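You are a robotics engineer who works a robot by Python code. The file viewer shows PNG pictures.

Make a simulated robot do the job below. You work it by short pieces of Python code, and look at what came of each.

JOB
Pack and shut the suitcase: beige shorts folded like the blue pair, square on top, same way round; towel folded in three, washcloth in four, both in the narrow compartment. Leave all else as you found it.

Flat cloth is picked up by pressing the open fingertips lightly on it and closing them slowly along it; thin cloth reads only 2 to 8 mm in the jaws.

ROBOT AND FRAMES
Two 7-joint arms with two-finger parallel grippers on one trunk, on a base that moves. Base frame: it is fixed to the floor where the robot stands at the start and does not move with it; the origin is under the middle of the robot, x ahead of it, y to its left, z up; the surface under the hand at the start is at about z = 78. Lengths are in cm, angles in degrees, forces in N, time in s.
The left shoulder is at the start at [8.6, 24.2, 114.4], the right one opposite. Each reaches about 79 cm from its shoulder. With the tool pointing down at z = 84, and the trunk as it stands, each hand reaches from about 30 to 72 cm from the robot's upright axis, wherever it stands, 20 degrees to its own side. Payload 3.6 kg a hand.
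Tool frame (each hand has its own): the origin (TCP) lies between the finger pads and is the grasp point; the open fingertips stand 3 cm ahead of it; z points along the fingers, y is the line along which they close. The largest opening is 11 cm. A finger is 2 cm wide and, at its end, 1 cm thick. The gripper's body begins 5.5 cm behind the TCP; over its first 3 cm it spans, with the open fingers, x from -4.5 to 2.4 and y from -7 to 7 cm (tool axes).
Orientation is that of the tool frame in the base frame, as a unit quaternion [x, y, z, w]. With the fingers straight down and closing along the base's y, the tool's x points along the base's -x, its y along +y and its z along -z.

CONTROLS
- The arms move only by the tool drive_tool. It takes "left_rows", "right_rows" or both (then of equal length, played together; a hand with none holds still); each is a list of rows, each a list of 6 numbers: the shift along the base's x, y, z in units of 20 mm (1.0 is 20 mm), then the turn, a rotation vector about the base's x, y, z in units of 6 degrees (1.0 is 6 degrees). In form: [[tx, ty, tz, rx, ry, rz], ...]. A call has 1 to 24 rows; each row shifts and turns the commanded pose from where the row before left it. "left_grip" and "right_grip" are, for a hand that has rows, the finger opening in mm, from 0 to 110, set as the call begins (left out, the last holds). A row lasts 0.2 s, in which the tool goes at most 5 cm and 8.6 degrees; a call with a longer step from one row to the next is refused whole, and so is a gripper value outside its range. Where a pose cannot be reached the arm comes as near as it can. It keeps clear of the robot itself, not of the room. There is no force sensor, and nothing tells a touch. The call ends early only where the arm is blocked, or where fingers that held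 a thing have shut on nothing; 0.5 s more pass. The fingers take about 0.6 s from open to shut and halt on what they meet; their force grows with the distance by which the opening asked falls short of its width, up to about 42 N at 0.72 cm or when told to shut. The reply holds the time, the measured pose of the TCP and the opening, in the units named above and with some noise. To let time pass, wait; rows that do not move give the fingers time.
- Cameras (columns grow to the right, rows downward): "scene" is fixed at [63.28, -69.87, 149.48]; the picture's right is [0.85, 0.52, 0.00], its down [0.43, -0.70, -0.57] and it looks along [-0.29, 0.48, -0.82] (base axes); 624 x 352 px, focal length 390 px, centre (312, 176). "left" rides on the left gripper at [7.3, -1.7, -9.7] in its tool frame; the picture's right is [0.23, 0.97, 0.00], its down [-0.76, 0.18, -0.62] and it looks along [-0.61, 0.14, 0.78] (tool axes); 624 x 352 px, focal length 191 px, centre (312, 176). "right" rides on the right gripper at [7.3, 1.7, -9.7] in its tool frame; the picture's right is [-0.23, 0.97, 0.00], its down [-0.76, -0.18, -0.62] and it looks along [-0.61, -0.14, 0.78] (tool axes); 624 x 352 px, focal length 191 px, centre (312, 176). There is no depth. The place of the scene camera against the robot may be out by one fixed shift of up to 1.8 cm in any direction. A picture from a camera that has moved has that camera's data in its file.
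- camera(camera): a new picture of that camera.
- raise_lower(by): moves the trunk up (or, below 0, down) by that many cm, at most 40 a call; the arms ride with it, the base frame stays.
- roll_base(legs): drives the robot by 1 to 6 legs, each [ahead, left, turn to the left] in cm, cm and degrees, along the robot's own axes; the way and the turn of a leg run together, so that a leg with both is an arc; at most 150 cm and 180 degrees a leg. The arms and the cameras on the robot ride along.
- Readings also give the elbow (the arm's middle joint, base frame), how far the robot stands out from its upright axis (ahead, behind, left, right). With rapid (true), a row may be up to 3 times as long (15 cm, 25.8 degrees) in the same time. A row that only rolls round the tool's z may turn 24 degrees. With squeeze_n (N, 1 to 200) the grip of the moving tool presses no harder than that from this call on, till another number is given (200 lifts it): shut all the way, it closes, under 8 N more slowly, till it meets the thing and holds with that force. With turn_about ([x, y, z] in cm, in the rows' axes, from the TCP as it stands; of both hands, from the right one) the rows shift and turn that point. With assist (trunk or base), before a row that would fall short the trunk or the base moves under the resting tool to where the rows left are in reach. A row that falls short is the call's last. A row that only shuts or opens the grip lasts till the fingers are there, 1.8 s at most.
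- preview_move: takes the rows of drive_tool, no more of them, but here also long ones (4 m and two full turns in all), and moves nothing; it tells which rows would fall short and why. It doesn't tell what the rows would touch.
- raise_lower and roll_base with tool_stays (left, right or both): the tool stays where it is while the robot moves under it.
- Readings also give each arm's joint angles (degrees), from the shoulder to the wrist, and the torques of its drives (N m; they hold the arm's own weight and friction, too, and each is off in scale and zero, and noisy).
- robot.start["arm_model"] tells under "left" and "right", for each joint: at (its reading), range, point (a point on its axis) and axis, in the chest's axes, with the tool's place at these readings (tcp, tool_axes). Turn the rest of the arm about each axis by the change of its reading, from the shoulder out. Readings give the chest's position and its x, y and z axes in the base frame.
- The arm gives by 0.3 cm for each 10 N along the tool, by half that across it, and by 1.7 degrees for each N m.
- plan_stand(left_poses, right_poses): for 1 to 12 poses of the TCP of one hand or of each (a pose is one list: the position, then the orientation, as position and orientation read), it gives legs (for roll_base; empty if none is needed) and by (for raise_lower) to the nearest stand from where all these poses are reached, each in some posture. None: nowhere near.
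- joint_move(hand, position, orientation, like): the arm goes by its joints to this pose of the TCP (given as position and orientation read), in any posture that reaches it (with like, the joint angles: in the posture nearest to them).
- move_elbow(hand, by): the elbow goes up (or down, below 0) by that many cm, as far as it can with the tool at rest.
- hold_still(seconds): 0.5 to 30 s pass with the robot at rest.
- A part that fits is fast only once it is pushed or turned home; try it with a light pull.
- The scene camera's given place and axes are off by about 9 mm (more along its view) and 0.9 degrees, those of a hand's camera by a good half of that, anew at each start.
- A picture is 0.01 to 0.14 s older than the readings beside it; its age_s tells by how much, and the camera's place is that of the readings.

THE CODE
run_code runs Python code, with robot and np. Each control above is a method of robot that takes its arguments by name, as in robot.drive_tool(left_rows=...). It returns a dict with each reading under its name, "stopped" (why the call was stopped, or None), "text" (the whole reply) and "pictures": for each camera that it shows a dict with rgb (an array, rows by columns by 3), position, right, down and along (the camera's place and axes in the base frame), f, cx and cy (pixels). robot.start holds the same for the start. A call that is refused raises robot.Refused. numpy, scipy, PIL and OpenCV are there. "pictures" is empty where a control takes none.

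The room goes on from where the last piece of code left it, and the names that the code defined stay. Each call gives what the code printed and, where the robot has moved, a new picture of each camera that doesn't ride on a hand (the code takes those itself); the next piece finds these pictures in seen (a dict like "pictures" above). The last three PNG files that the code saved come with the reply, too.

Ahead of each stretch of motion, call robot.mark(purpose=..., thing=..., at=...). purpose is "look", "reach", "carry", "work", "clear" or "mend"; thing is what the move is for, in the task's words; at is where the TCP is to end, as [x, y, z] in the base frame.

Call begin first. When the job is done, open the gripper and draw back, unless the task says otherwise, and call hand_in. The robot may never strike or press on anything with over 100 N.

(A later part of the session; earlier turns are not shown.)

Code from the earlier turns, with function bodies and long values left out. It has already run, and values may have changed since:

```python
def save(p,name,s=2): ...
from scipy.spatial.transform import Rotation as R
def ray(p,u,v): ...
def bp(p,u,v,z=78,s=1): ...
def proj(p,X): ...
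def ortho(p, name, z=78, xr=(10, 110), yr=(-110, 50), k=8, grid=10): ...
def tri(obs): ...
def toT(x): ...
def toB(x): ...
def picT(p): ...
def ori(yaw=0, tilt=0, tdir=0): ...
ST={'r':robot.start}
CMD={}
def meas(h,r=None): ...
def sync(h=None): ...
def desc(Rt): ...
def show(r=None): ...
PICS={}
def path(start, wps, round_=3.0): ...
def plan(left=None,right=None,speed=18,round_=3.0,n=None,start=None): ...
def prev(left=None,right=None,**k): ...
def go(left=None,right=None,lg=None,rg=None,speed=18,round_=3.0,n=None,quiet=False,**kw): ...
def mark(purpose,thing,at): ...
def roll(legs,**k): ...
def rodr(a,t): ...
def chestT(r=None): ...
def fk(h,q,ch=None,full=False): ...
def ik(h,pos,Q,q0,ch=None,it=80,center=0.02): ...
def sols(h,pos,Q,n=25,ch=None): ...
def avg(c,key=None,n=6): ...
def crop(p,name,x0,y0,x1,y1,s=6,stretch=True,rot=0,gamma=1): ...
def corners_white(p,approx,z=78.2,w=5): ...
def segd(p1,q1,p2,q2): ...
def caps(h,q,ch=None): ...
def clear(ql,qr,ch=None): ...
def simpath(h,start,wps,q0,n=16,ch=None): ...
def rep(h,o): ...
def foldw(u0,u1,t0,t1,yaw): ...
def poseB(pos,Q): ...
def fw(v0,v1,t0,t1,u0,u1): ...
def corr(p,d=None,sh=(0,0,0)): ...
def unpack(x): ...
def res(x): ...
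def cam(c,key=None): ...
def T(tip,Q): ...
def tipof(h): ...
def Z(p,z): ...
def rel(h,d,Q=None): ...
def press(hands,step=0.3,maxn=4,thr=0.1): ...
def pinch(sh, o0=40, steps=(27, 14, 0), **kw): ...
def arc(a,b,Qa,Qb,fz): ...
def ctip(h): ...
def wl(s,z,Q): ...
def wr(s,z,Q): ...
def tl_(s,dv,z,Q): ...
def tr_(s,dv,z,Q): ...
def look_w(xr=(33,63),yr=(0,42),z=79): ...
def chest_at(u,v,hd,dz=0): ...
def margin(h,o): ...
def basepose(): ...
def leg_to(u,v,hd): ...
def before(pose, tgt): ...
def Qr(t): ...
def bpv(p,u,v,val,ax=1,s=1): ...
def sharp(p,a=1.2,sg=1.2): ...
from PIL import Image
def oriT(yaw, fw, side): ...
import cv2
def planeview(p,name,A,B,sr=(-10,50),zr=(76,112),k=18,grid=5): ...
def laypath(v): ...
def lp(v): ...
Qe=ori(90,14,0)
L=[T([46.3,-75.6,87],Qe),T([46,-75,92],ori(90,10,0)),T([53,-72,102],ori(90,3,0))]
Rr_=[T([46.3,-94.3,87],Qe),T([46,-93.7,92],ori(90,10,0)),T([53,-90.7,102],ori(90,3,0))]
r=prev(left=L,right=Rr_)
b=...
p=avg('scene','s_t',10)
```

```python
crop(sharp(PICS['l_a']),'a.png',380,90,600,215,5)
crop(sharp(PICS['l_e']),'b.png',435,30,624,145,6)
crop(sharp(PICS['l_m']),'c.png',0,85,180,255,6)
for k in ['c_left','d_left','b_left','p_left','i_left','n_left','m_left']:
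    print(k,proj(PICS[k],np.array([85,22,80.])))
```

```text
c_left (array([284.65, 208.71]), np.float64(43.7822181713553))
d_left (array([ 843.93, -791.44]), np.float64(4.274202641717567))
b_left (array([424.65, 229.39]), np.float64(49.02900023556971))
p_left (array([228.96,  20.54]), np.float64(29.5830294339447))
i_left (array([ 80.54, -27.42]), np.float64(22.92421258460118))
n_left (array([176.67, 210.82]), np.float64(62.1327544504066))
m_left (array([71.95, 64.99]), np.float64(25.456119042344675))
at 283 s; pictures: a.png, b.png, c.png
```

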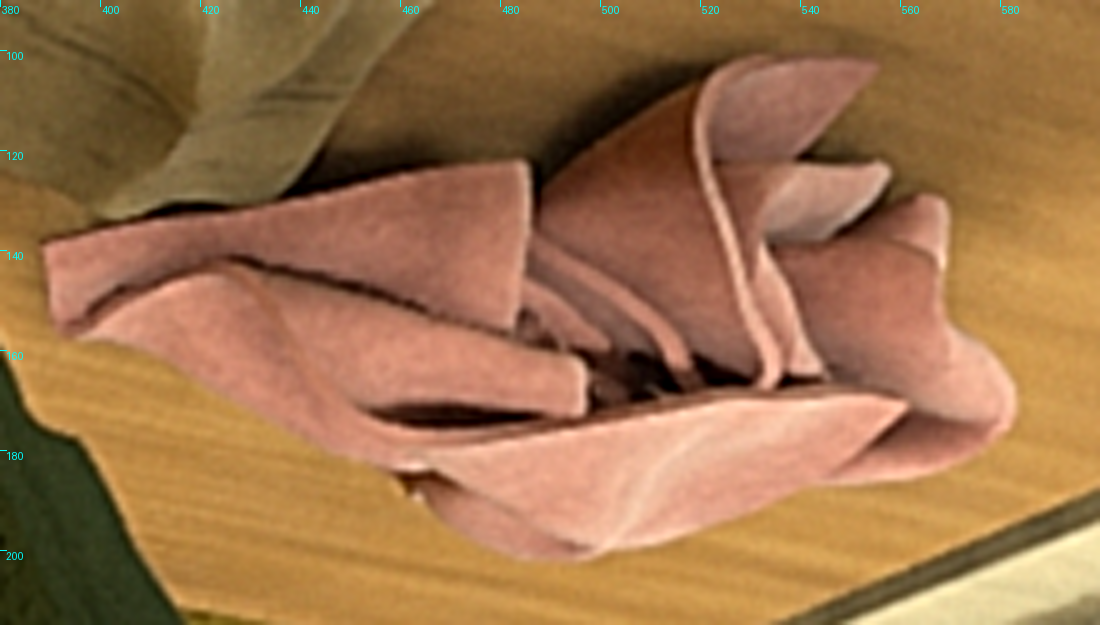

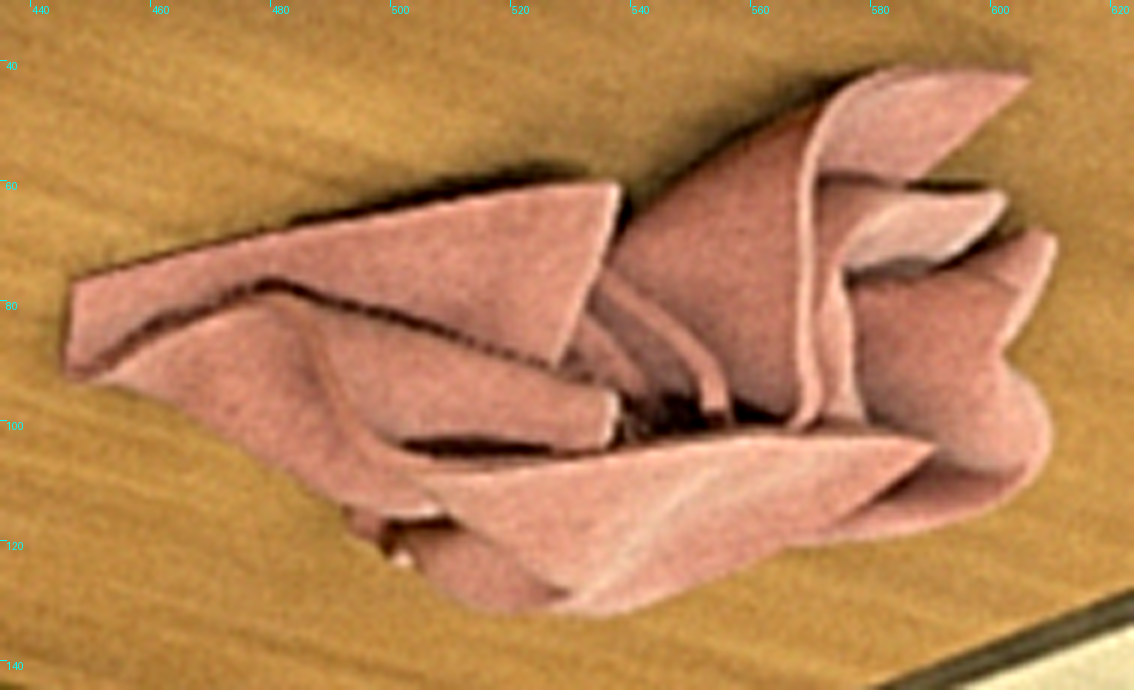

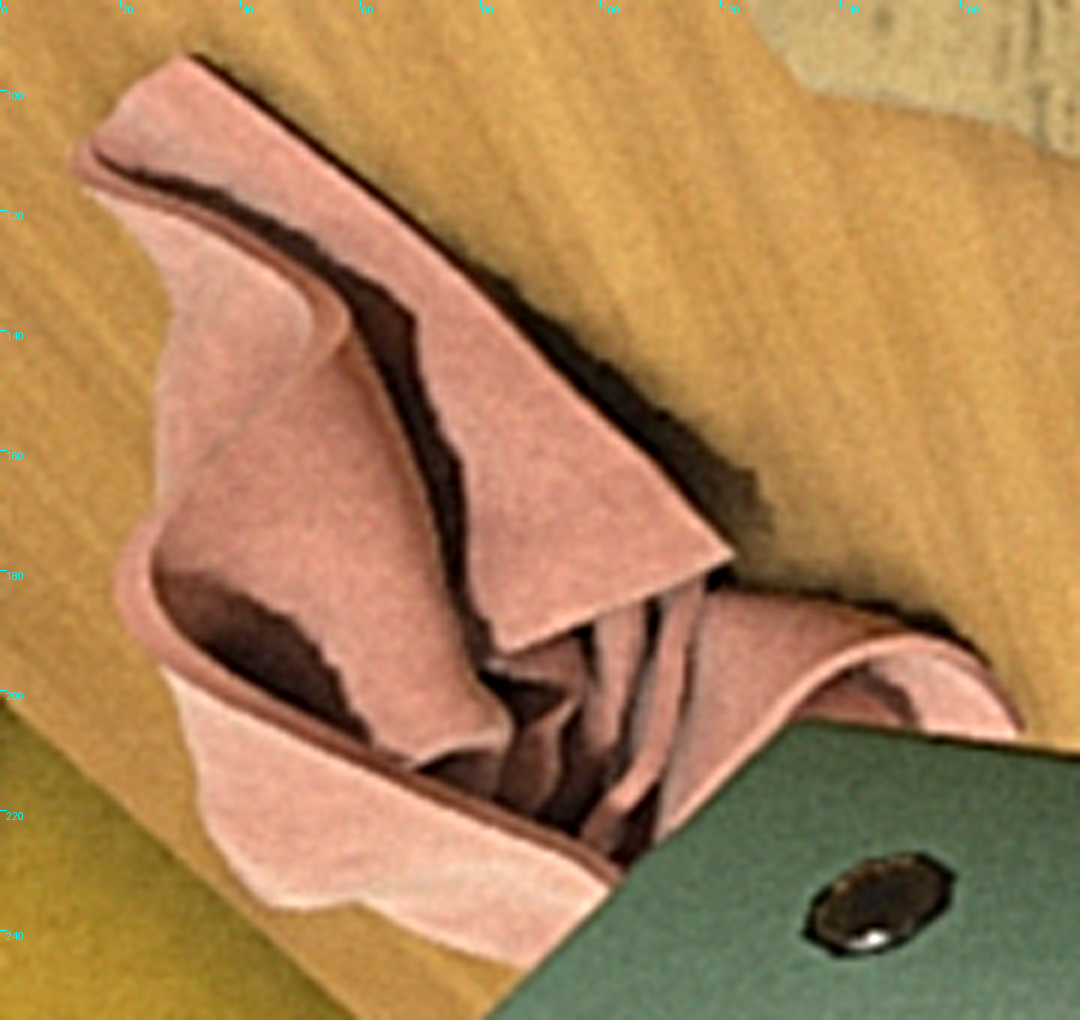

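```python
S=PICS['s_t']; La=PICS['l_a']; Le=PICS['l_e']; Li=PICS['l_i']; Lm=PICS['l_m']
def c(x0,y0,s,x,y): return (x0+x/s-0.5,y0+y/s-0.5)
s_=lambda x,y:(S,)+c(515,145,9,x,y); a_=lambda x,y:(La,)+c(380,90,5,x,y); e_=lambda x,y:(Le,)+c(435,30,6,x,y); i_=lambda x,y:(Li,)+c(310,110,5,x,y); m_=lambda x,y:(Lm,)+c(0,85,6,x,y)
pts={}
pts['A']=tri([s_(225,1040),a_(42,243),e_(72,283),i_(55,214),m_(186,54)])
pts['A2']=tri([s_(412,1060),a_(55,335),e_(64,378),i_(100,305),m_(72,165)])
pts['S1']=tri([s_(292,790),a_(235,262),e_(280,290),m_(345,310)])
pts['S2']=tri([s_(535,640),a_(385,440),e_(400,470),m_(135,600)])
pts['B']=tri([s_(640,214),a_(910,402),e_(935,445),i_(916,502)])
pts['D']=tri([s_(205,533),a_(528,162),e_(620,184),i_(474,175),m_(734,552)])
pts['C']=tri([s_(205,288),a_(880,63),e_(1032,75),i_(873,106)])
for k,v in pts.items(): print(k,v)
crop(sharp(PICS['c_left']),'a.png',225,160,345,250,9)
crop(sharp(PICS['n_left']),'b.png',120,160,240,260,9)
crop(sharp(PICS['p_left']),'c.png',130,0,330,100,6)
```

```text
A (array([88.52,  6.01, 78.06]), [array([-0.8,  1.6]), array([0.1, 0.6]), array([ 1.8, -0.9]), array([ 0.5, -0.4]), array([-3.3,  0.3])])
A2 (array([91.29,  8.38, 78.49]), [array([-0.3,  1.9]), array([ 1.7, -0.2]), array([ 1.9, -0.1]), array([-0.1,  0.2]), array([-2.6, -1.7])])
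S1 (array([86.06, 10.19, 80.14]), [array([-1.9,  2.9]), array([ 0.5, -0.2]), array([1.9, 0.1]), array([-1.9,  3. ])])
S2 (array([87.17, 13.91, 84.8 ]), [array([0.2, 1.2]), array([ 0.6, -0.9]), array([ 0.8, -0.6]), array([-2.5,  1.6])])
B (array([82.79, 26.63, 83.9 ]), [array([-0.2,  1.3]), array([1.1, 0.1]), array([ 1.4, -0.1]), array([0.3, 0.6])])
D (array([81.35, 15.55, 79.56]), [array([0.6, 1.4]), array([ 1.3, -0.8]), array([ 1.9, -0.7]), array([ 0.3, -0.7]), array([-1.8,  0.3])])
C (array([77.24, 22.4 , 78.45]), [array([-0.6,  1.4]), array([ 1.8, -0.1]), array([1.4, 0.1]), array([0.3, 0.8])])
at 283 s; pictures: a.png, b.png, c.png
```

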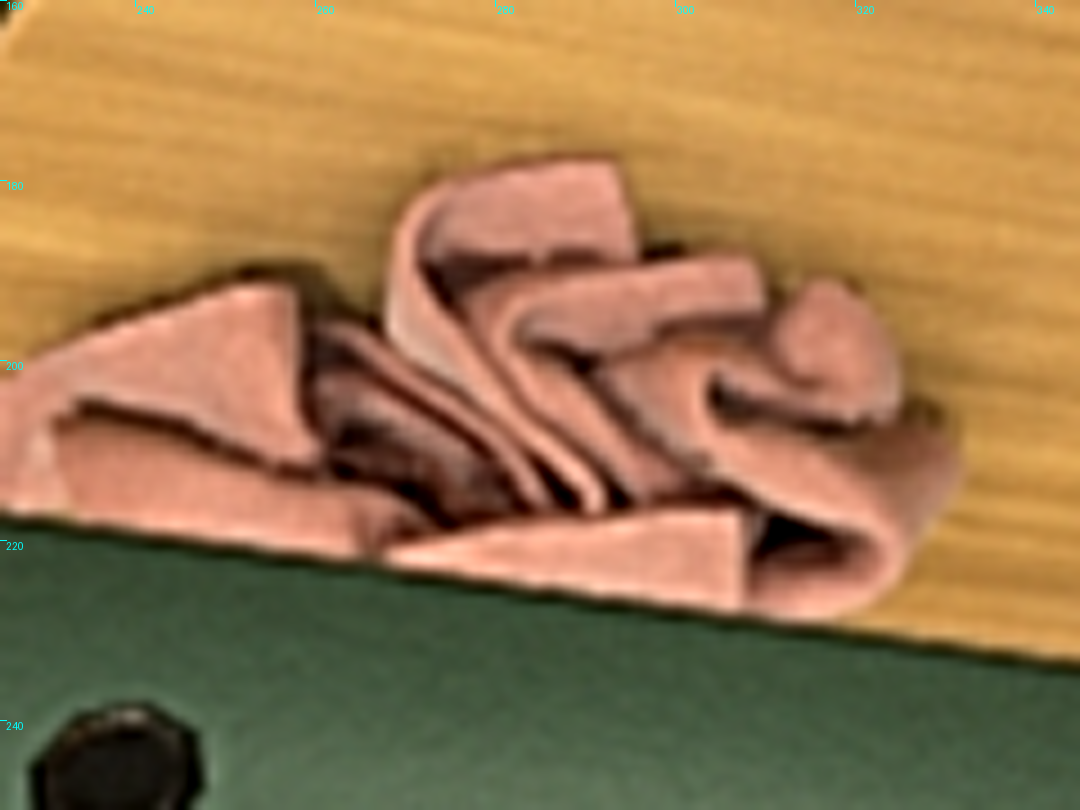

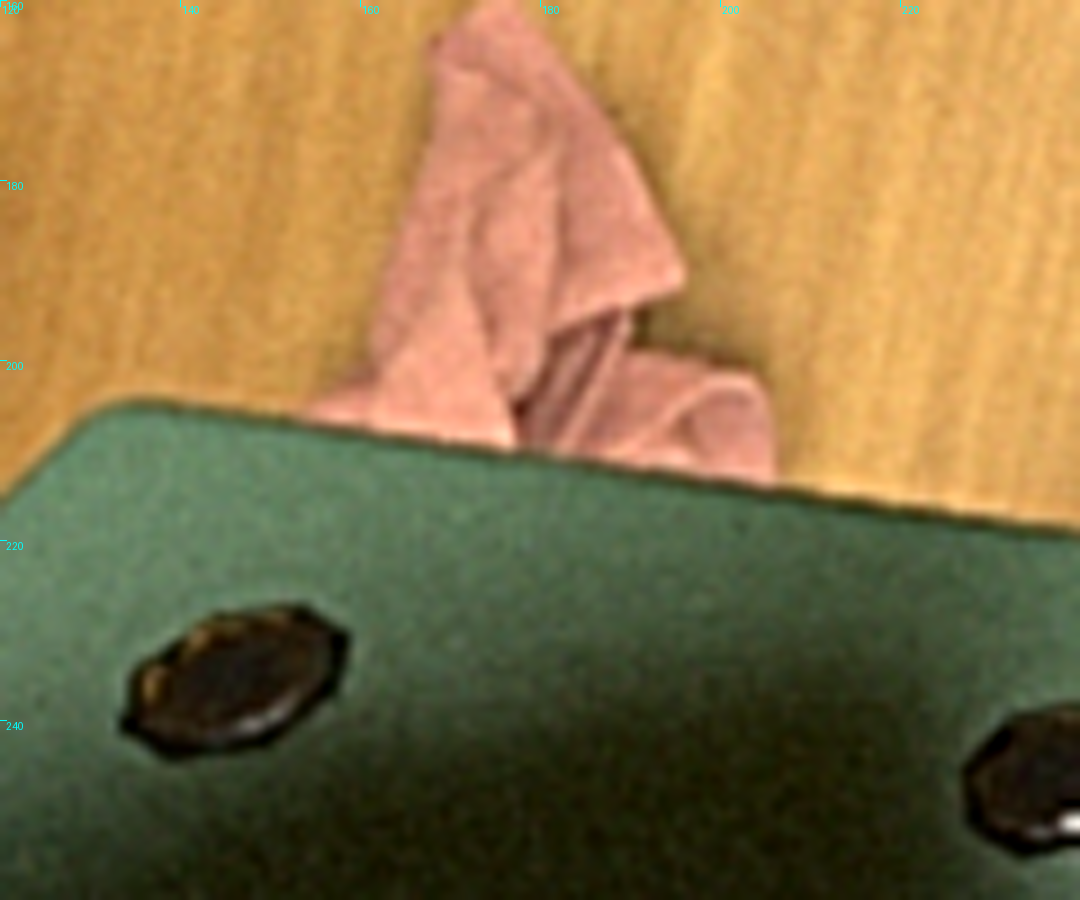

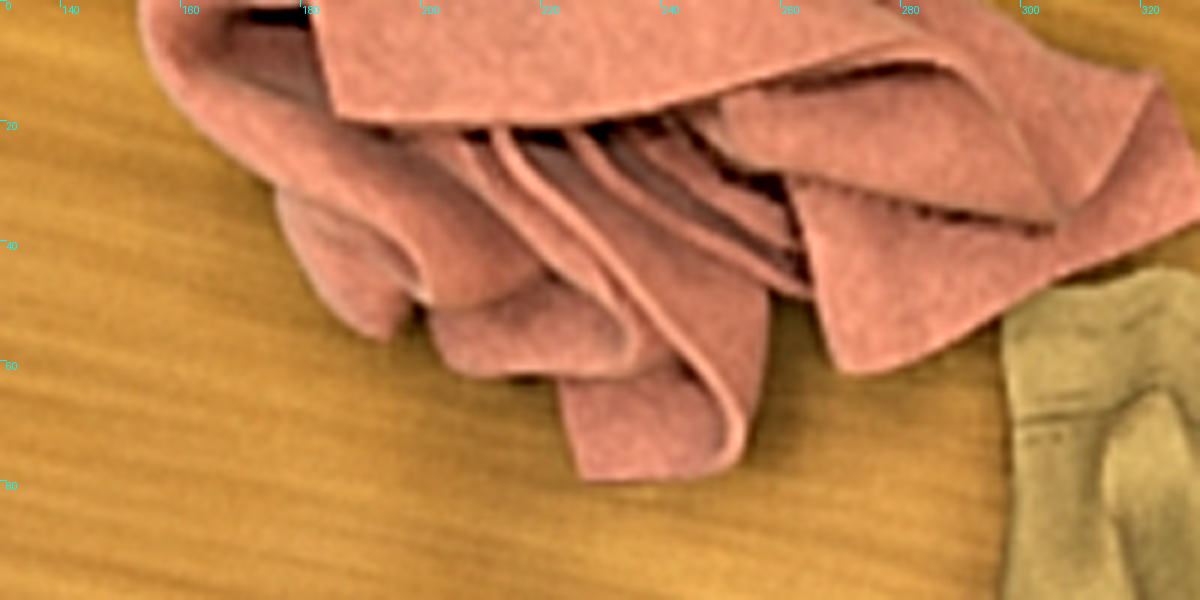

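```python
ql=np.array(ST['r']['left_joint angles']); qr=np.array(ST['r']['right_joint angles'])
def after(pose,tgt):
    b=basepose(); Rz=R.from_euler('z',tgt[2]-b[2],degrees=True)
    return (Rz.apply(np.array(pose[0])-[b[0],b[1],0])+[tgt[0],tgt[1],0], Rz*pose[1])
# long edge direction at B from stored views
P=PICS['p_left']
print([np.round(bp(P,130+x/6-.5,y/6-.5,84.2),1) for x,y in [(337,118),(315,0),(500,124),(700,100)]])
print([np.round(bp(S,*c(515,145,9,x,y),z),1) for x,y,z in [(640,214,84),(750,248,83.8),(840,300,83.5),(590,290,84.3),(555,390,84.6)]])
for tgt in [(10,5,0),(6,5,0),(10,0,0),(10,10,-10)]:
    for tilt in [55,68]:
        ch=chest_at(*tgt)
        QB=ori(90+12,tilt,12)
        o=simpath('left',after(CMD['left'],tgt),[T([70,20,95],ori(96,40,8)),T([78,24,87],QB),T([85.5,25.5,83.5],QB)],ql,ch=ch)
        print(tgt,tilt,end=' '); rep('left',o); print('    elbow',o[-1][2])
```

```text
[array([82.1, 26. , 84.2]), array([84.3, 26.6, 84.2]), array([82.9, 22.6, 84.2]), array([84.4, 18.4, 84.2])]
[array([82.6, 26.9, 84. ]), array([84.7, 28.1, 83.8]), array([86.7, 28.7, 83.5]), array([83.1, 23.7, 84.3]), array([84. , 20.3, 84.6])]
(10, 5, 0) 55    left maxerr 1.34 margin [ 42.  30.  13.  33.   0.  69. 151.] q0 [ 128.    7. -101.  100.  -96.   95.  -21.] q1 [  97.   20. -122.   68. -164.   56.   -1.]
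    elbow [ 48.56  37.5  110.85]
(10, 5, 0) 68    left maxerr 9.61 margin [ 42.  29.   0.  33.   0.  69. 133.] q0 [ 128.    7. -101.  100.  -96.   95.  -21.] q1 [ 104.    7. -147.   69. -164.   58.   36.]
    elbow [ 49.84  31.15 114.09]
(6, 5, 0) 55    left maxerr 0.29 margin [ 42.  30.  24.  39.   0.  69. 150.] q0 [ 128.    7. -101.  100.  -96.   95.  -21.] q1 [  93.   14. -118.   50. -156.   47.   -9.]
    elbow [ 45.    34.12 108.84]
(6, 5, 0) 68    left maxerr 6.89 margin [ 42.  28.   0.  39.   0.  69. 137.] q0 [ 128.    7. -101.  100.  -96.   95.  -21.] q1 [  98.    5. -147.   53. -164.   48.   32.]
    elbow [ 45.67  30.22 110.79]
(10, 0, 0) 55    left maxerr 3.22 margin [ 42.  30.  13.  30.   0.  69. 148.] q0 [ 128.    7. -101.  100.  -96.   95.  -21.] q1 [  96.   27. -120.   69. -164.   52.   -3.]
    elbow [ 47.34  36.02 110.72]
(10, 0, 0) 68    left maxerr 12.16 margin [ 42.  30.   0.  30.   0.  69. 132.] q0 [ 128.    7. -101.  100.  -96.   95.  -21.] q1 [ 106.   12. -147.   72. -164.   56.   40.]
    elbow [ 49.48  29.3  114.67]
(10, 10, -10) 55    left maxerr 1.61 margin [ 41.  30.   4.  27.   0.  69. 151.] q0 [ 128.    7. -101.  100.  -96.   95.  -21.] q1 [ 104.   26. -133.   79. -164.   63.   11.]
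    elbow [ 53.25  39.01 114.18]
(10, 10, -10) 68    left maxerr 10.68 margin [ 41.  30.   0.  27.   0.  69. 134.] q0 [ 128.    7. -101.  100.  -96.   95.  -21.] q1 [ 108.   14. -147.   81. -164.   69.   36.]
    elbow [ 53.94  32.73 115.92]
at 283 s; pictures: none, as the robot has not moved
```

```python
Bp=np.array([82.6,26.6,84.0])
for tgt in [(10,5,0),(8,10,0),(6,8,5)]:
  for dz in [0,-10]:
    for az,tilt in [(-10,50),(-20,50),(-20,60),(-30,60)]:
        ch=chest_at(*tgt,dz)
        QB=ori(90+az,tilt,az); d=QB.apply([0,0,1])
        st=after(CMD['left'],tgt); st=(st[0]+[0,0,dz],st[1])
        o=simpath('left',st,[T(Bp-12*d+[0,0,2],ori(90+az,tilt-10,az)),T(Bp-4*d,QB),T(Bp+2.5*d,QB)],ql,ch=ch)
        print(tgt,dz,az,tilt,end=' '); rep('left',o)
```

```text
(10, 5, 0) 0 -10 50    left maxerr 0.00 margin [ 42.  30.  39.  32.   5.  69. 120.] q0 [ 128.    7. -101.  100.  -96.   95.  -21.] q1 [  79.   34.  -87.   70. -153.   41.  -49.]
(10, 5, 0) 0 -20 50    left maxerr 0.00 margin [ 42.  30.  40.  32.  22.  69. 102.] q0 [ 128.    7. -101.  100.  -96.   95.  -21.] q1 [  79.   35.  -87.   67. -134.   32.  -69.]
(10, 5, 0) 0 -20 60    left maxerr 0.00 margin [42. 30. 39. 25.  8. 69. 97.] q0 [ 128.    7. -101.  100.  -96.   95.  -21.] q1 [  61.   33.  -60.   70. -149.   30.  -75.]
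(10, 5, 0) 0 -30 60    left maxerr 0.00 margin [42. 30. 41. 26. 27. 69. 74.] q0 [ 128.    7. -101.  100.  -96.   95.  -21.] q1 [  76.   37.  -87.   64. -102.   13.  -98.]
(10, 5, 0) -10 -10 50    left maxerr 0.00 margin [ 41.  30.  41.  34.  17.  69. 112.] q0 [ 128.    7. -101.  100.  -96.   95.  -21.] q1 [  94.   38.  -95.   79. -144.   49.  -51.]
(10, 5, 0) -10 -20 50    left maxerr 0.00 margin [41. 30. 43. 34. 31. 69. 96.] q0 [ 128.    7. -101.  100.  -96.   95.  -21.] q1 [  93.   40.  -92.   77. -129.   41.  -70.]
(10, 5, 0) -10 -20 60    left maxerr 0.00 margin [ 41.  30.  42.  26.  15.  69. 105.] q0 [ 128.    7. -101.  100.  -96.   95.  -21.] q1 [  78.   41.  -74.   81. -145.   38.  -66.]
(10, 5, 0) -10 -30 60    left maxerr 0.00 margin [41. 30. 43. 27. 36. 69. 82.] q0 [ 128.    7. -101.  100.  -96.   95.  -21.] q1 [  86.   43.  -85.   76. -114.   26.  -88.]
(8, 10, 0) 0 -10 50    left maxerr 0.00 margin [ 42.  30.  38.  37.   5.  69. 126.] q0 [ 128.    7. -101.  100.  -96.   95.  -21.] q1 [  84.   24.  -96.   61. -150.   39.  -43.]
(8, 10, 0) 0 -20 50    left maxerr 0.00 margin [ 42.  30.  40.  36.  19.  69. 108.] q0 [ 128.    7. -101.  100.  -96.   95.  -21.] q1 [  83.   26.  -92.   59. -133.   31.  -64.]
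(8, 10, 0) 0 -20 60    left maxerr 0.00 margin [ 42.  30.  39.  30.   2.  69. 103.] q0 [ 128.    7. -101.  100.  -96.   95.  -21.] q1 [  66.   26.  -65.   63. -153.   30.  -69.]
(8, 10, 0) 0 -30 60    left maxerr 0.00 margin [42. 30. 40. 30. 26. 69. 81.] q0 [ 128.    7. -101.  100.  -96.   95.  -21.] q1 [  77.   28.  -87.   57. -109.   14.  -91.]
(8, 10, 0) -10 -10 50    left maxerr 0.00 margin [ 41.  30.  41.  39.  17.  69. 118.] q0 [ 128.    7. -101.  100.  -96.   95.  -21.] q1 [  98.   28. -100.   71. -141.   47.  -47.]
(8, 10, 0) -10 -20 50    left maxerr 0.00 margin [ 41.  30.  42.  38.  29.  69. 101.] q0 [ 128.    7. -101.  100.  -96.   95.  -21.] q1 [  95.   30.  -96.   69. -128.   40.  -65.]
(8, 10, 0) -10 -20 60    left maxerr 0.00 margin [ 41.  30.  41.  31.  10.  69. 112.] q0 [ 128.    7. -101.  100.  -96.   95.  -21.] q1 [  82.   33.  -80.   74. -148.   38.  -60.]
(8, 10, 0) -10 -30 60    left maxerr 0.00 margin [42. 30. 43. 31. 35. 69. 91.] q0 [ 128.    7. -101.  100.  -96.   95.  -21.] q1 [  87.   34.  -87.   70. -119.   26.  -81.]
(6, 8, 5) 0 -10 50    left maxerr 0.00 margin [ 42.  30.  38.  38.  16.  69. 113.] q0 [ 128.    7. -101.  100.  -96.   95.  -21.] q1 [  86.   10. -102.   40. -125.   28.  -59.]
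(6, 8, 5) 0 -20 50    left maxerr 0.00 margin [42. 30. 40. 33. 35. 69. 77.] q0 [ 128.    7. -101.  100.  -96.   95.  -21.] q1 [  84.   11.  -95.   35. -100.   26.  -95.]
(6, 8, 5) 0 -20 60    left maxerr 0.00 margin [42. 30. 39. 36. 14. 69. 93.] q0 [ 128.    7. -101.  100.  -96.   95.  -21.] q1 [  79.   15.  -87.   42. -119.   15.  -79.]
(6, 8, 5) 0 -30 60    left maxerr 0.00 margin [42. 30. 41. 30. 33. 69. 29.] q0 [ 128.    7. -101.  100.  -96.   95.  -21.] q1 [  75.   12.  -70.   32.  -81.   26. -143.]
(6, 8, 5) -10 -10 50    left maxerr 0.00 margin [ 41.  30.  41.  43.  28.  69. 111.] q0 [ 128.    7. -101.  100.  -96.   95.  -21.] q1 [  98.   17. -103.   54. -125.   39.  -59.]
(6, 8, 5) -10 -20 50    left maxerr 0.00 margin [42. 30. 42. 43. 42. 69. 88.] q0 [ 128.    7. -101.  100.  -96.   95.  -21.] q1 [  96.   18.  -98.   51. -108.   35.  -84.]
(6, 8, 5) -10 -20 60    left maxerr 0.00 margin [ 42.  30.  42.  37.  22.  69. 104.] q0 [ 128.    7. -101.  100.  -96.   95.  -21.] q1 [  89.   22.  -90.   58. -128.   27.  -68.]
(6, 8, 5) -10 -30 60    left maxerr 0.00 margin [42. 30. 43. 37. 41. 69. 62.] q0 [ 128.    7. -101.  100.  -96.   95.  -21.] q1 [  89.   22.  -87.   51.  -92.   26. -110.]
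at 283 s; pictures: none, as the robot has not moved
```

```python
QB=ori(70,55,-20); dB=QB.apply([0,0,1])
mark('reach','towel',T(Bp+2.5*dB,QB)[0])
roll([leg_to(10,5,0)])
L=[T([66,22,97],ori(78,35,-12)),T(Bp-9*dB+[0,0,1],ori(70,53,-20)),T(Bp-3.5*dB,QB)]
Rr_=[T([57,-16,101],ori(170,5,60)),T([58,-16,99],ori(225,18,80)),T([59,-14,96],ori(270,35,90))]
r=prev(left=L,right=Rr_)
if 'every row' in r['text']:
    go(left=L,right=Rr_,lg=34,rg=60,speed=16,round_=4)
    a=avg('left','l_u',5); p=avg('scene','s_u',5)
    save(a,'l.png'); crop(sharp(a),'l2.png',230,90,430,230,6); crop(sharp(p),'s.png',500,90,624,275,6)
```

```text
t 287.5 stopped None base [10.2   4.88] 0.2 chest [ 16.7    4.64 114.72]
  left [ 51.36   1.47 104.99] yaw 99.6 tilt 3.2 dir 10 open 5.77 J [116.7, 7.7, -89.1, 99.9, -112.8, 110.7, -24.1] elb [ 48.58  30.15 123.11]
  right [ 54.52 -17.02 105.04] yaw 100.0 tilt 3.2 dir 12 open 5.84 J [104.0, 51.0, -75.2, 117.6, -128.7, 128.6, 101.7] elb [ 40.44 -41.98 116.4 ]
every row is in reach
t 295.2 stopped None base [10.2   4.88] 0.2 chest [ 16.69   4.63 114.73]
  left [77.62 28.52 87.73] yaw 69.8 tilt 54.7 dir -20 open 3.38 J [85.8, 47.6, -96.7, 87.5, -151.1, 30.1, -44.0] elb [ 40.78  49.88 108.09]
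  right [ 58.96 -15.65  98.43] yaw -90.3 tilt 34.9 dir 90 open 5.84 J [90.1, 59.6, -76.9, 105.8, -93.1, 83.8, -71.6] elb [ 36.75 -45.   111.69]
at 295 s; pictures: scene, l.png, l2.png, s.png
```

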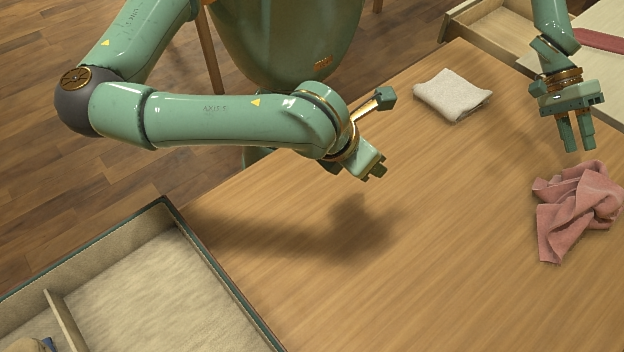

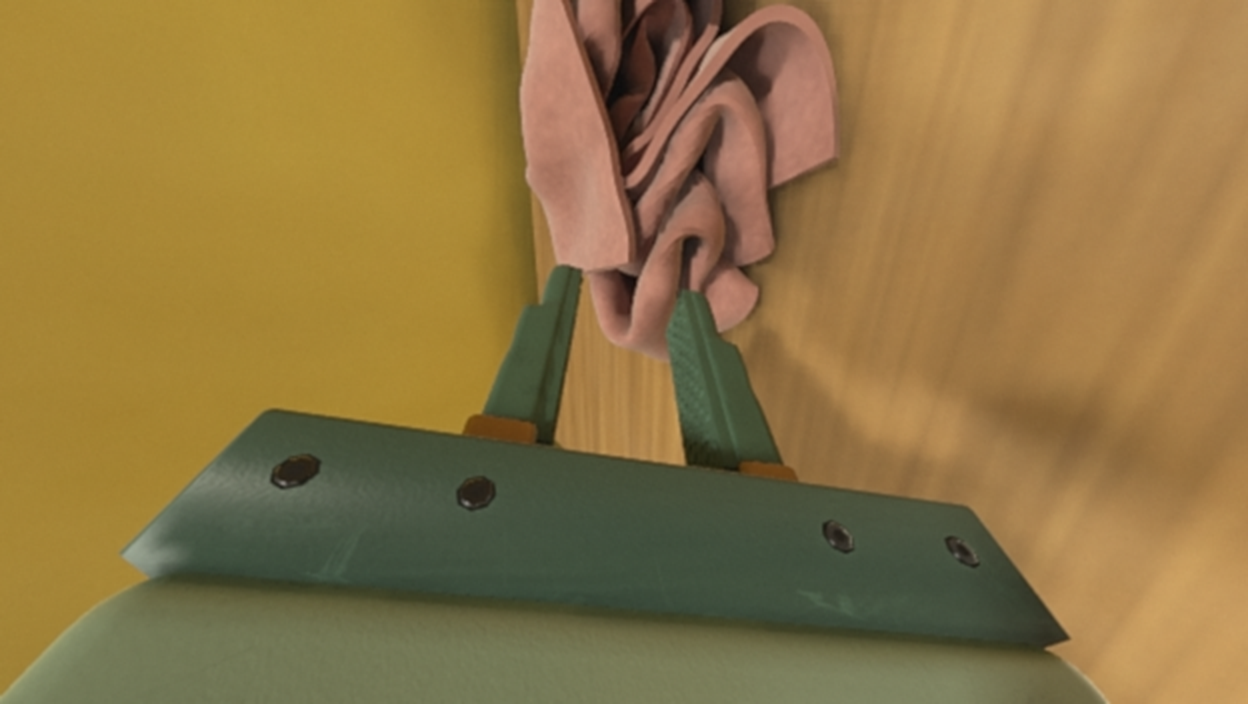

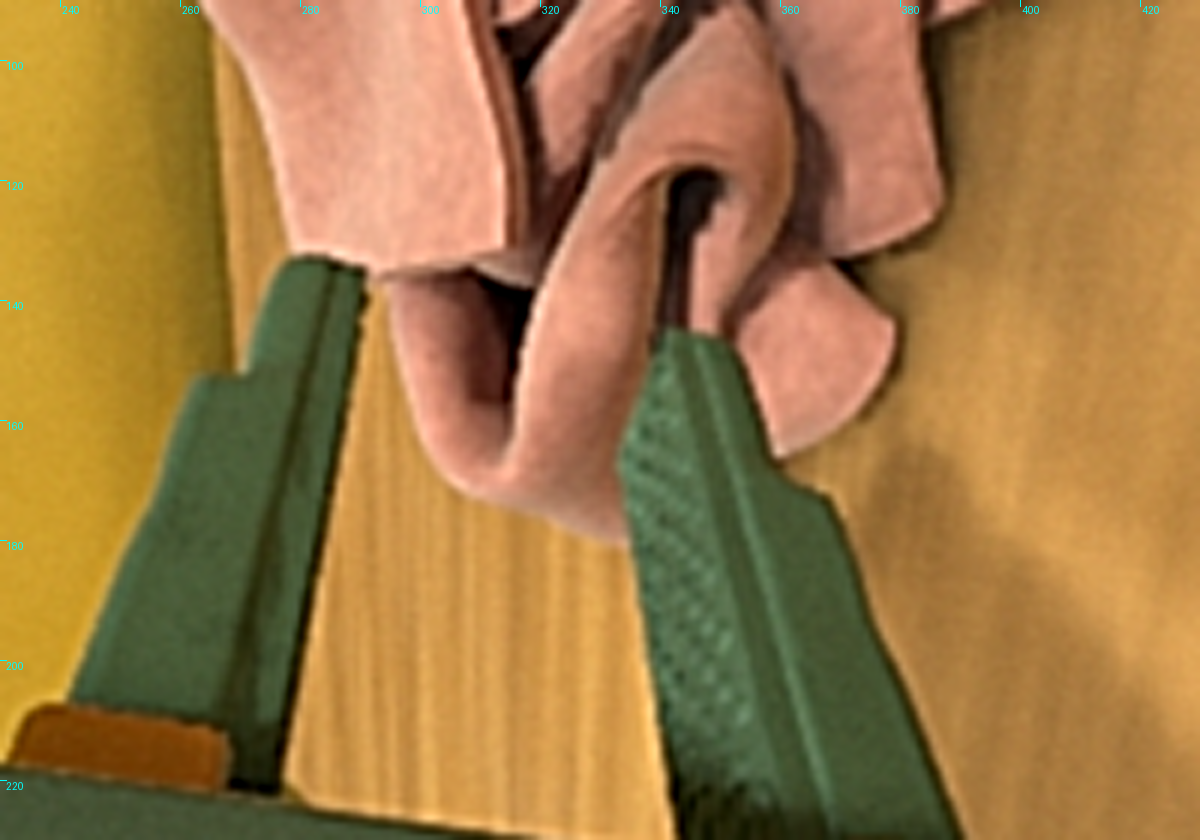

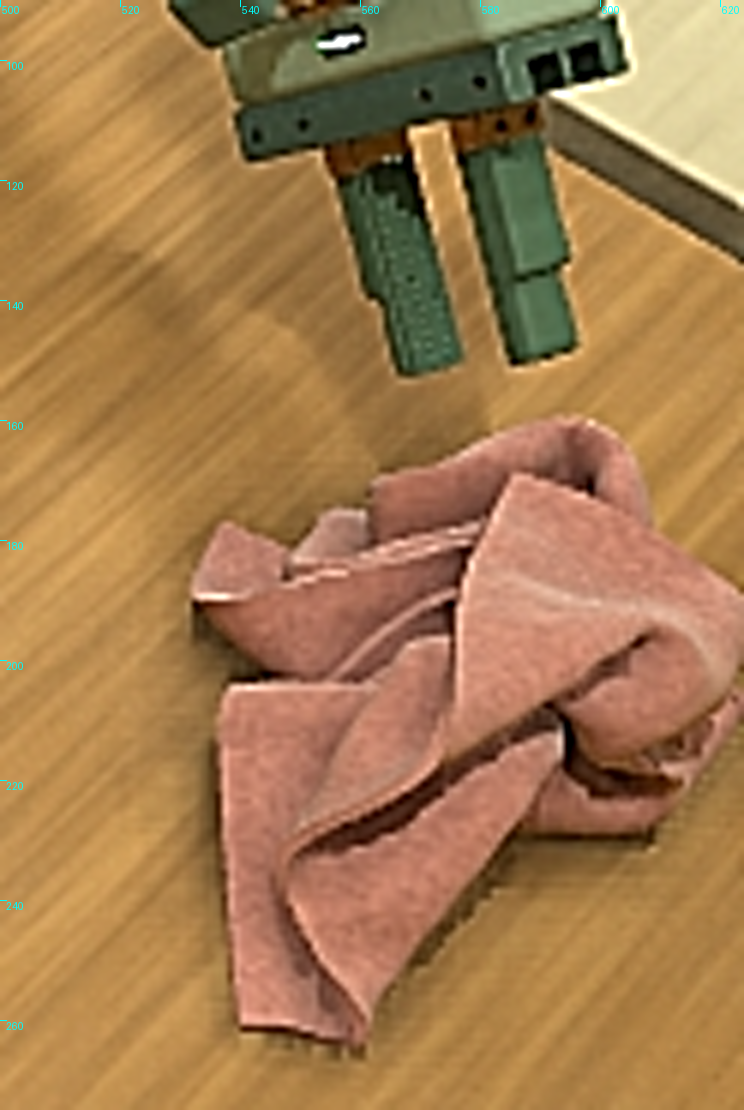

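```python
U=PICS['l_u']; Su=PICS['s_u']
u_=lambda x,y:(U,)+c(230,90,6,x,y)
su_=lambda x,y:(Su,)+c(500,90,6,x,y)
B2=tri([u_(508,246),su_(518,474)]); print(B2)
B3=tri([u_(508,246),a_(910,402),e_(935,445),i_(916,502),s_(640,214)]); print(B3)
print('roll fold',tri([u_(505,470),s_(735,140),i_(1060,548),e_(1030,468)]))
print('roll hook',tri([u_(690,160),i_(943,345)]))
def tooldraw(p,h,poses,op,name,x0,y0,x1,y1,s=6):
    crop(sharp(p),name,x0,y0,x1,y1,s); im=np.array(Image.open(name).convert('RGB')).copy()
    for (pos,Q),col in zip(poses,[(255,255,0),(0,255,255),(255,0,255)]):
        for sg in (1,-1):
            pts=[pos+Q.apply([x,sg*op/2,z]) for x,z in [(1,0),(1,3),(-1,3),(-1,0)]]
            uv=np.array([(proj(p,X)[0]-[x0,y0]+.5)*s for X in pts]).astype(np.int32)
            cv2.polylines(im,[uv],False,col,1)
    Image.fromarray(im).save(name)
Bp=B3[0]; 
G=T(Bp+2.6*dB+[0,0,0.3],QB)
tooldraw(U,'left',[G],2.6,'l2.png',250,80,400,200,7)
tooldraw(Su,'left',[G],2.6,'s.png',540,130,624,220,9)
tooldraw(PICS['p_left'],'left',[G],2.6,'c.png',130,0,270,90,7)
```

```text
(array([82.63, 26.93, 83.71]), [array([-1.6,  1.3]), array([-0.9,  0.4])])
(array([82.83, 26.87, 83.67]), [array([-2.7,  0.3]), array([ 0.8, -0.7]), array([ 1.5, -0.5]), array([ 1.4, -0.1]), array([-0. ,  1.5])])
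roll fold (array([82.9 , 30.51, 83.45]), [array([-1.2,  0.9]), array([-1.7,  1.6]), array([2.5, 1.3]), array([0.1, 0.5])])
roll hook (array([80.23, 25.44, 82.02]), [array([ 2.9, -0.9]), array([-0.2,  2.2])])
at 295 s; pictures: l2.png, s.png, c.png
```

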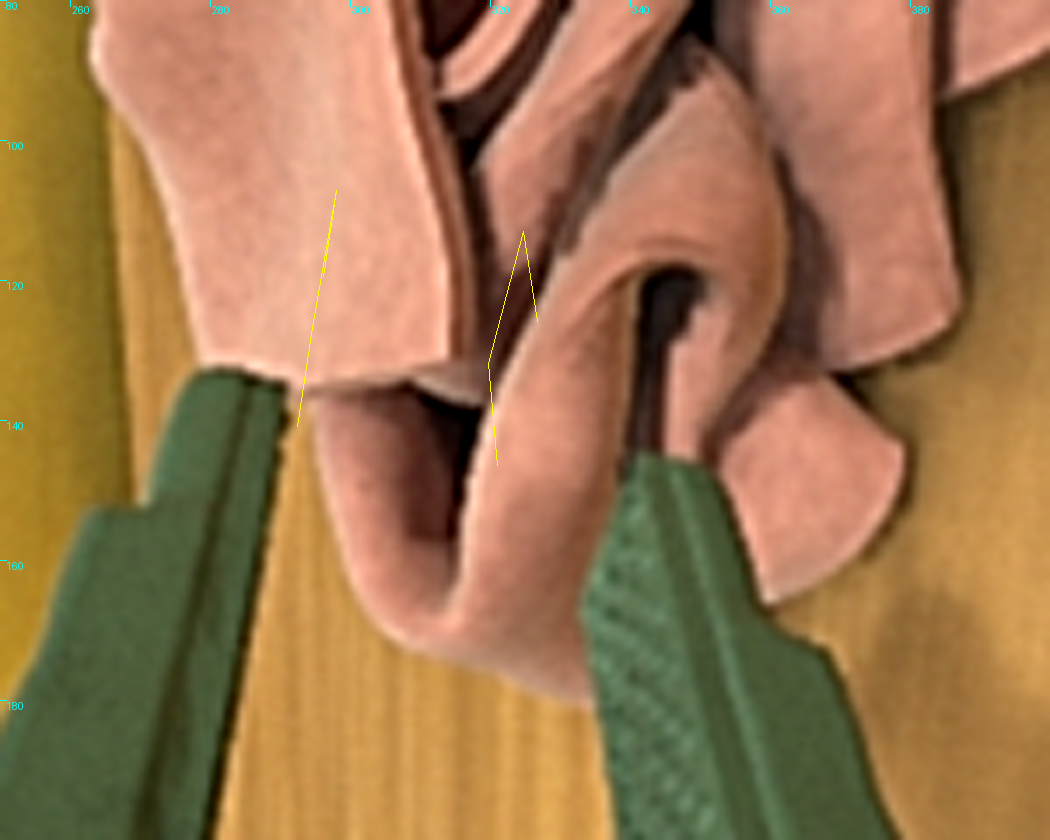

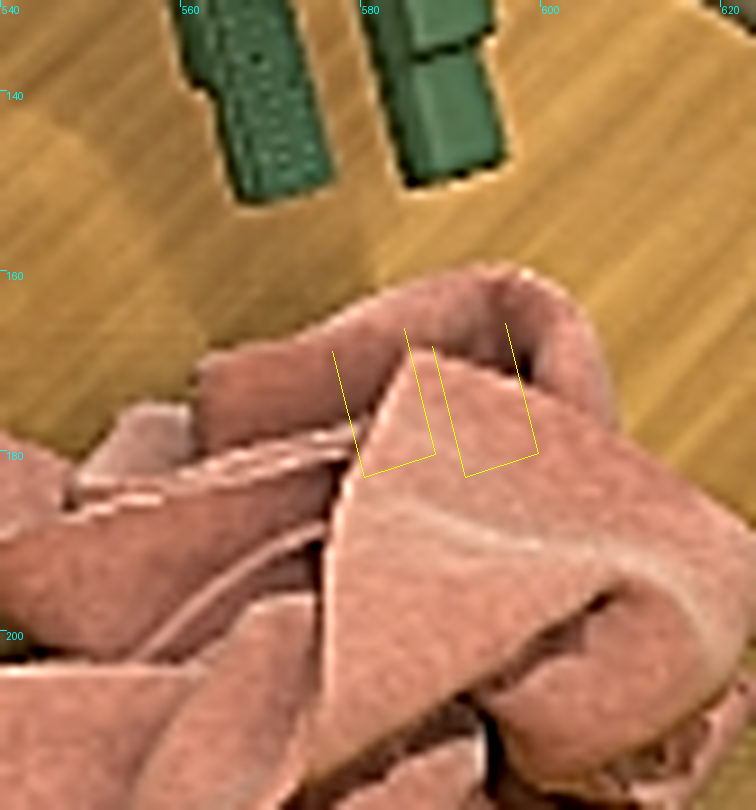

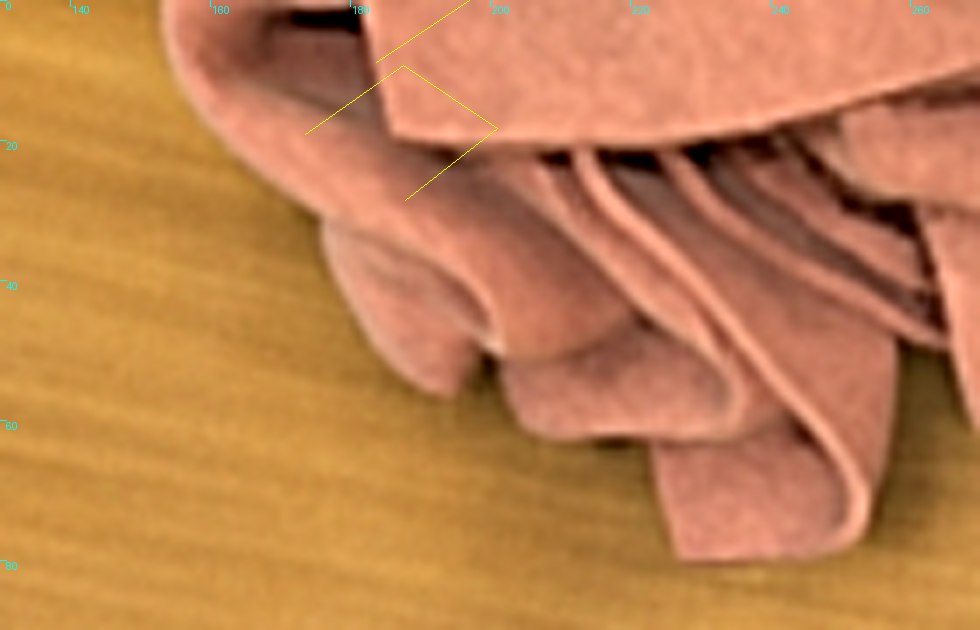

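```python
hB=np.array([np.cos(np.radians(-20)),np.sin(np.radians(-20)),0]); yB=np.array([*(np.cos(np.radians(55))*hB[:2]),np.sin(np.radians(55))])
Bp=np.array([82.75,26.95,83.7])
P1=Z(Bp-0.2*hB,82.85); P2=Z(Bp+2.8*hB,82.75)
L=[T(P1+1.7*yB-2*dB,QB),T(P1+1.7*yB,QB),T(P2+1.7*yB,QB)]
r=prev(left=L)
if 'every row' in r['text']:
    go(left=L,speed=6,round_=0.5)
    a=avg('left','l_v',4); p=avg('scene','s_v',4)
    crop(sharp(a),'l2.png',230,70,430,230,6); crop(sharp(p),'s.png',520,120,624,240,8)
```

```text
every row is in reach
t 297.1 stopped None base [10.2   4.88] 0.2 chest [ 16.72   4.62 114.68]
  left [84.03 26.57 85.92] yaw 69.8 tilt 54.7 dir -20 open 3.38 J [89.1, 33.5, -104.1, 64.8, -132.8, 19.3, -51.3] elb [ 45.43  43.67 108.1 ]
  right [ 58.96 -15.64  98.43] yaw -90.3 tilt 34.9 dir 90 open 5.84 J [90.2, 59.6, -76.9, 105.9, -93.1, 83.9, -71.5] elb [ 36.71 -44.98 111.61]
at 297 s; pictures: scene, l2.png, s.png
```

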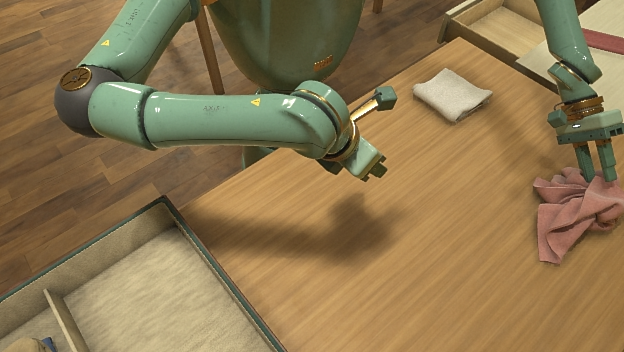

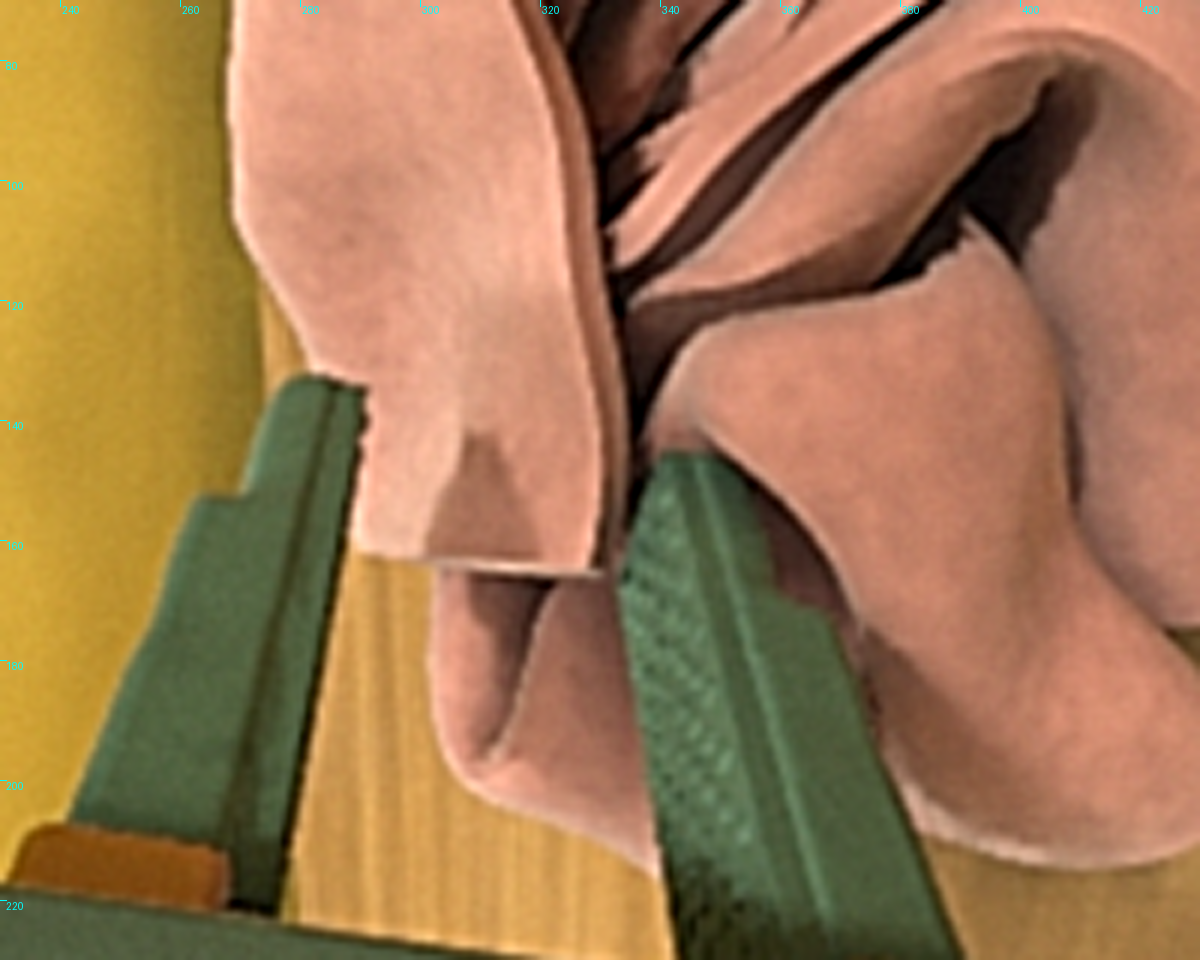

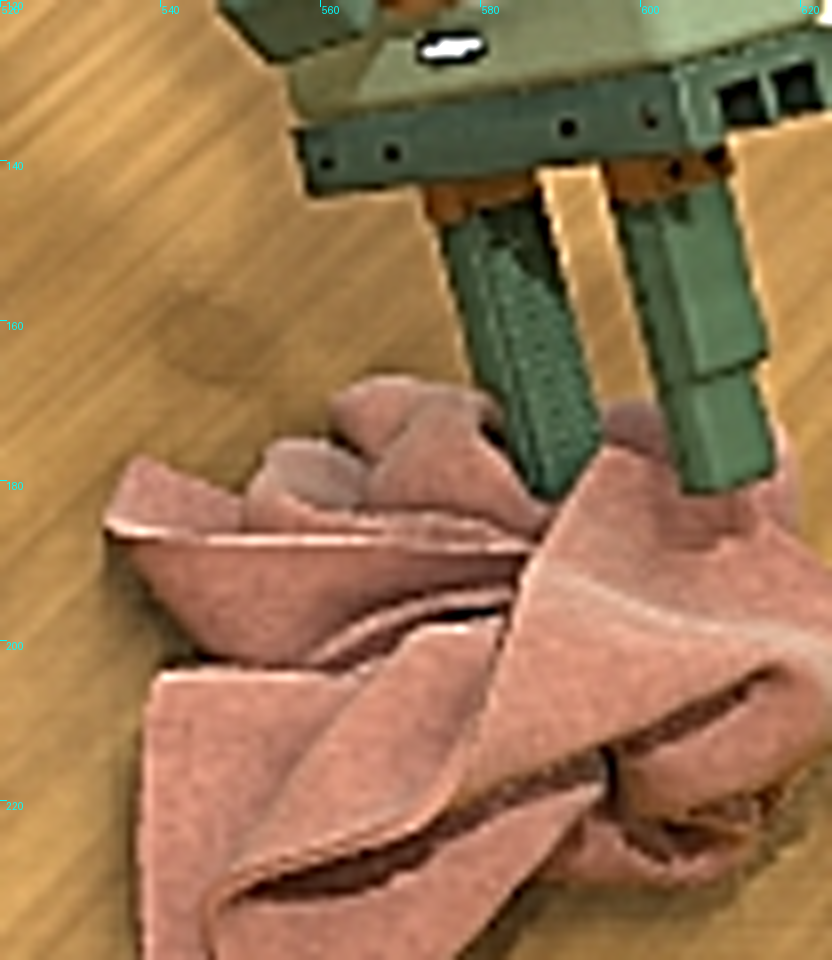

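```python
V=PICS['l_v']; Sv=PICS['s_v']
Bn=tri([(V,)+c(230,70,6,598,570),(Sv,)+c(520,120,8,605,447)]); print(Bn)
pos,Q=meas('left'); print('in tool',Q.inv().apply(Bn[0]-pos), 'tool axes',Q.as_matrix().T)
for sg in (1,-1):
    for x in (1,-1):
        X=pos+Q.apply([x,sg*1.7,3]); print(sg,x,X,(proj(V,X)[0]-[230,70]+.5)*6,(proj(Sv,X)[0]-[520,120]+.5)*8)
```

```text
(array([84.71, 26.54, 83.93]), [array([-2. ,  1.5]), array([-0.9,  0.4])])
in tool [-0.2   1.25  1.68] tool axes [[-0.34 -0.94 -0.  ]
 [-0.54  0.2  -0.82]
 [ 0.77 -0.28 -0.58]]
1 1 [85.07 25.13 82.8 ] [643.27 439.4 ] [555.24 513.73]
1 -1 [85.75 27.01 82.8 ] [596.76 575.29] [619.7  492.63]
-1 1 [86.91 24.45 85.57] [356.24 381.08] [679.59 514.46]
-1 -1 [87.6  26.33 85.58] [332.69 526.45] [746.29 492.43]
at 297 s; pictures: none, as the robot has not moved
```

```python
go(left=rel('left',0.5*hB+[0,0,0.6])+rel('left',2.2*hB+[0,0,0.6]),speed=5,round_=0.4,quiet=True)
V=avg('left','l_w',3); Sv=avg('scene','s_w',3)
crop(sharp(V),'l2.png',230,70,430,230,6); crop(sharp(Sv),'s.png',520,120,624,240,8)
```

```text
at 298 s; pictures: scene, l2.png, s.png
```

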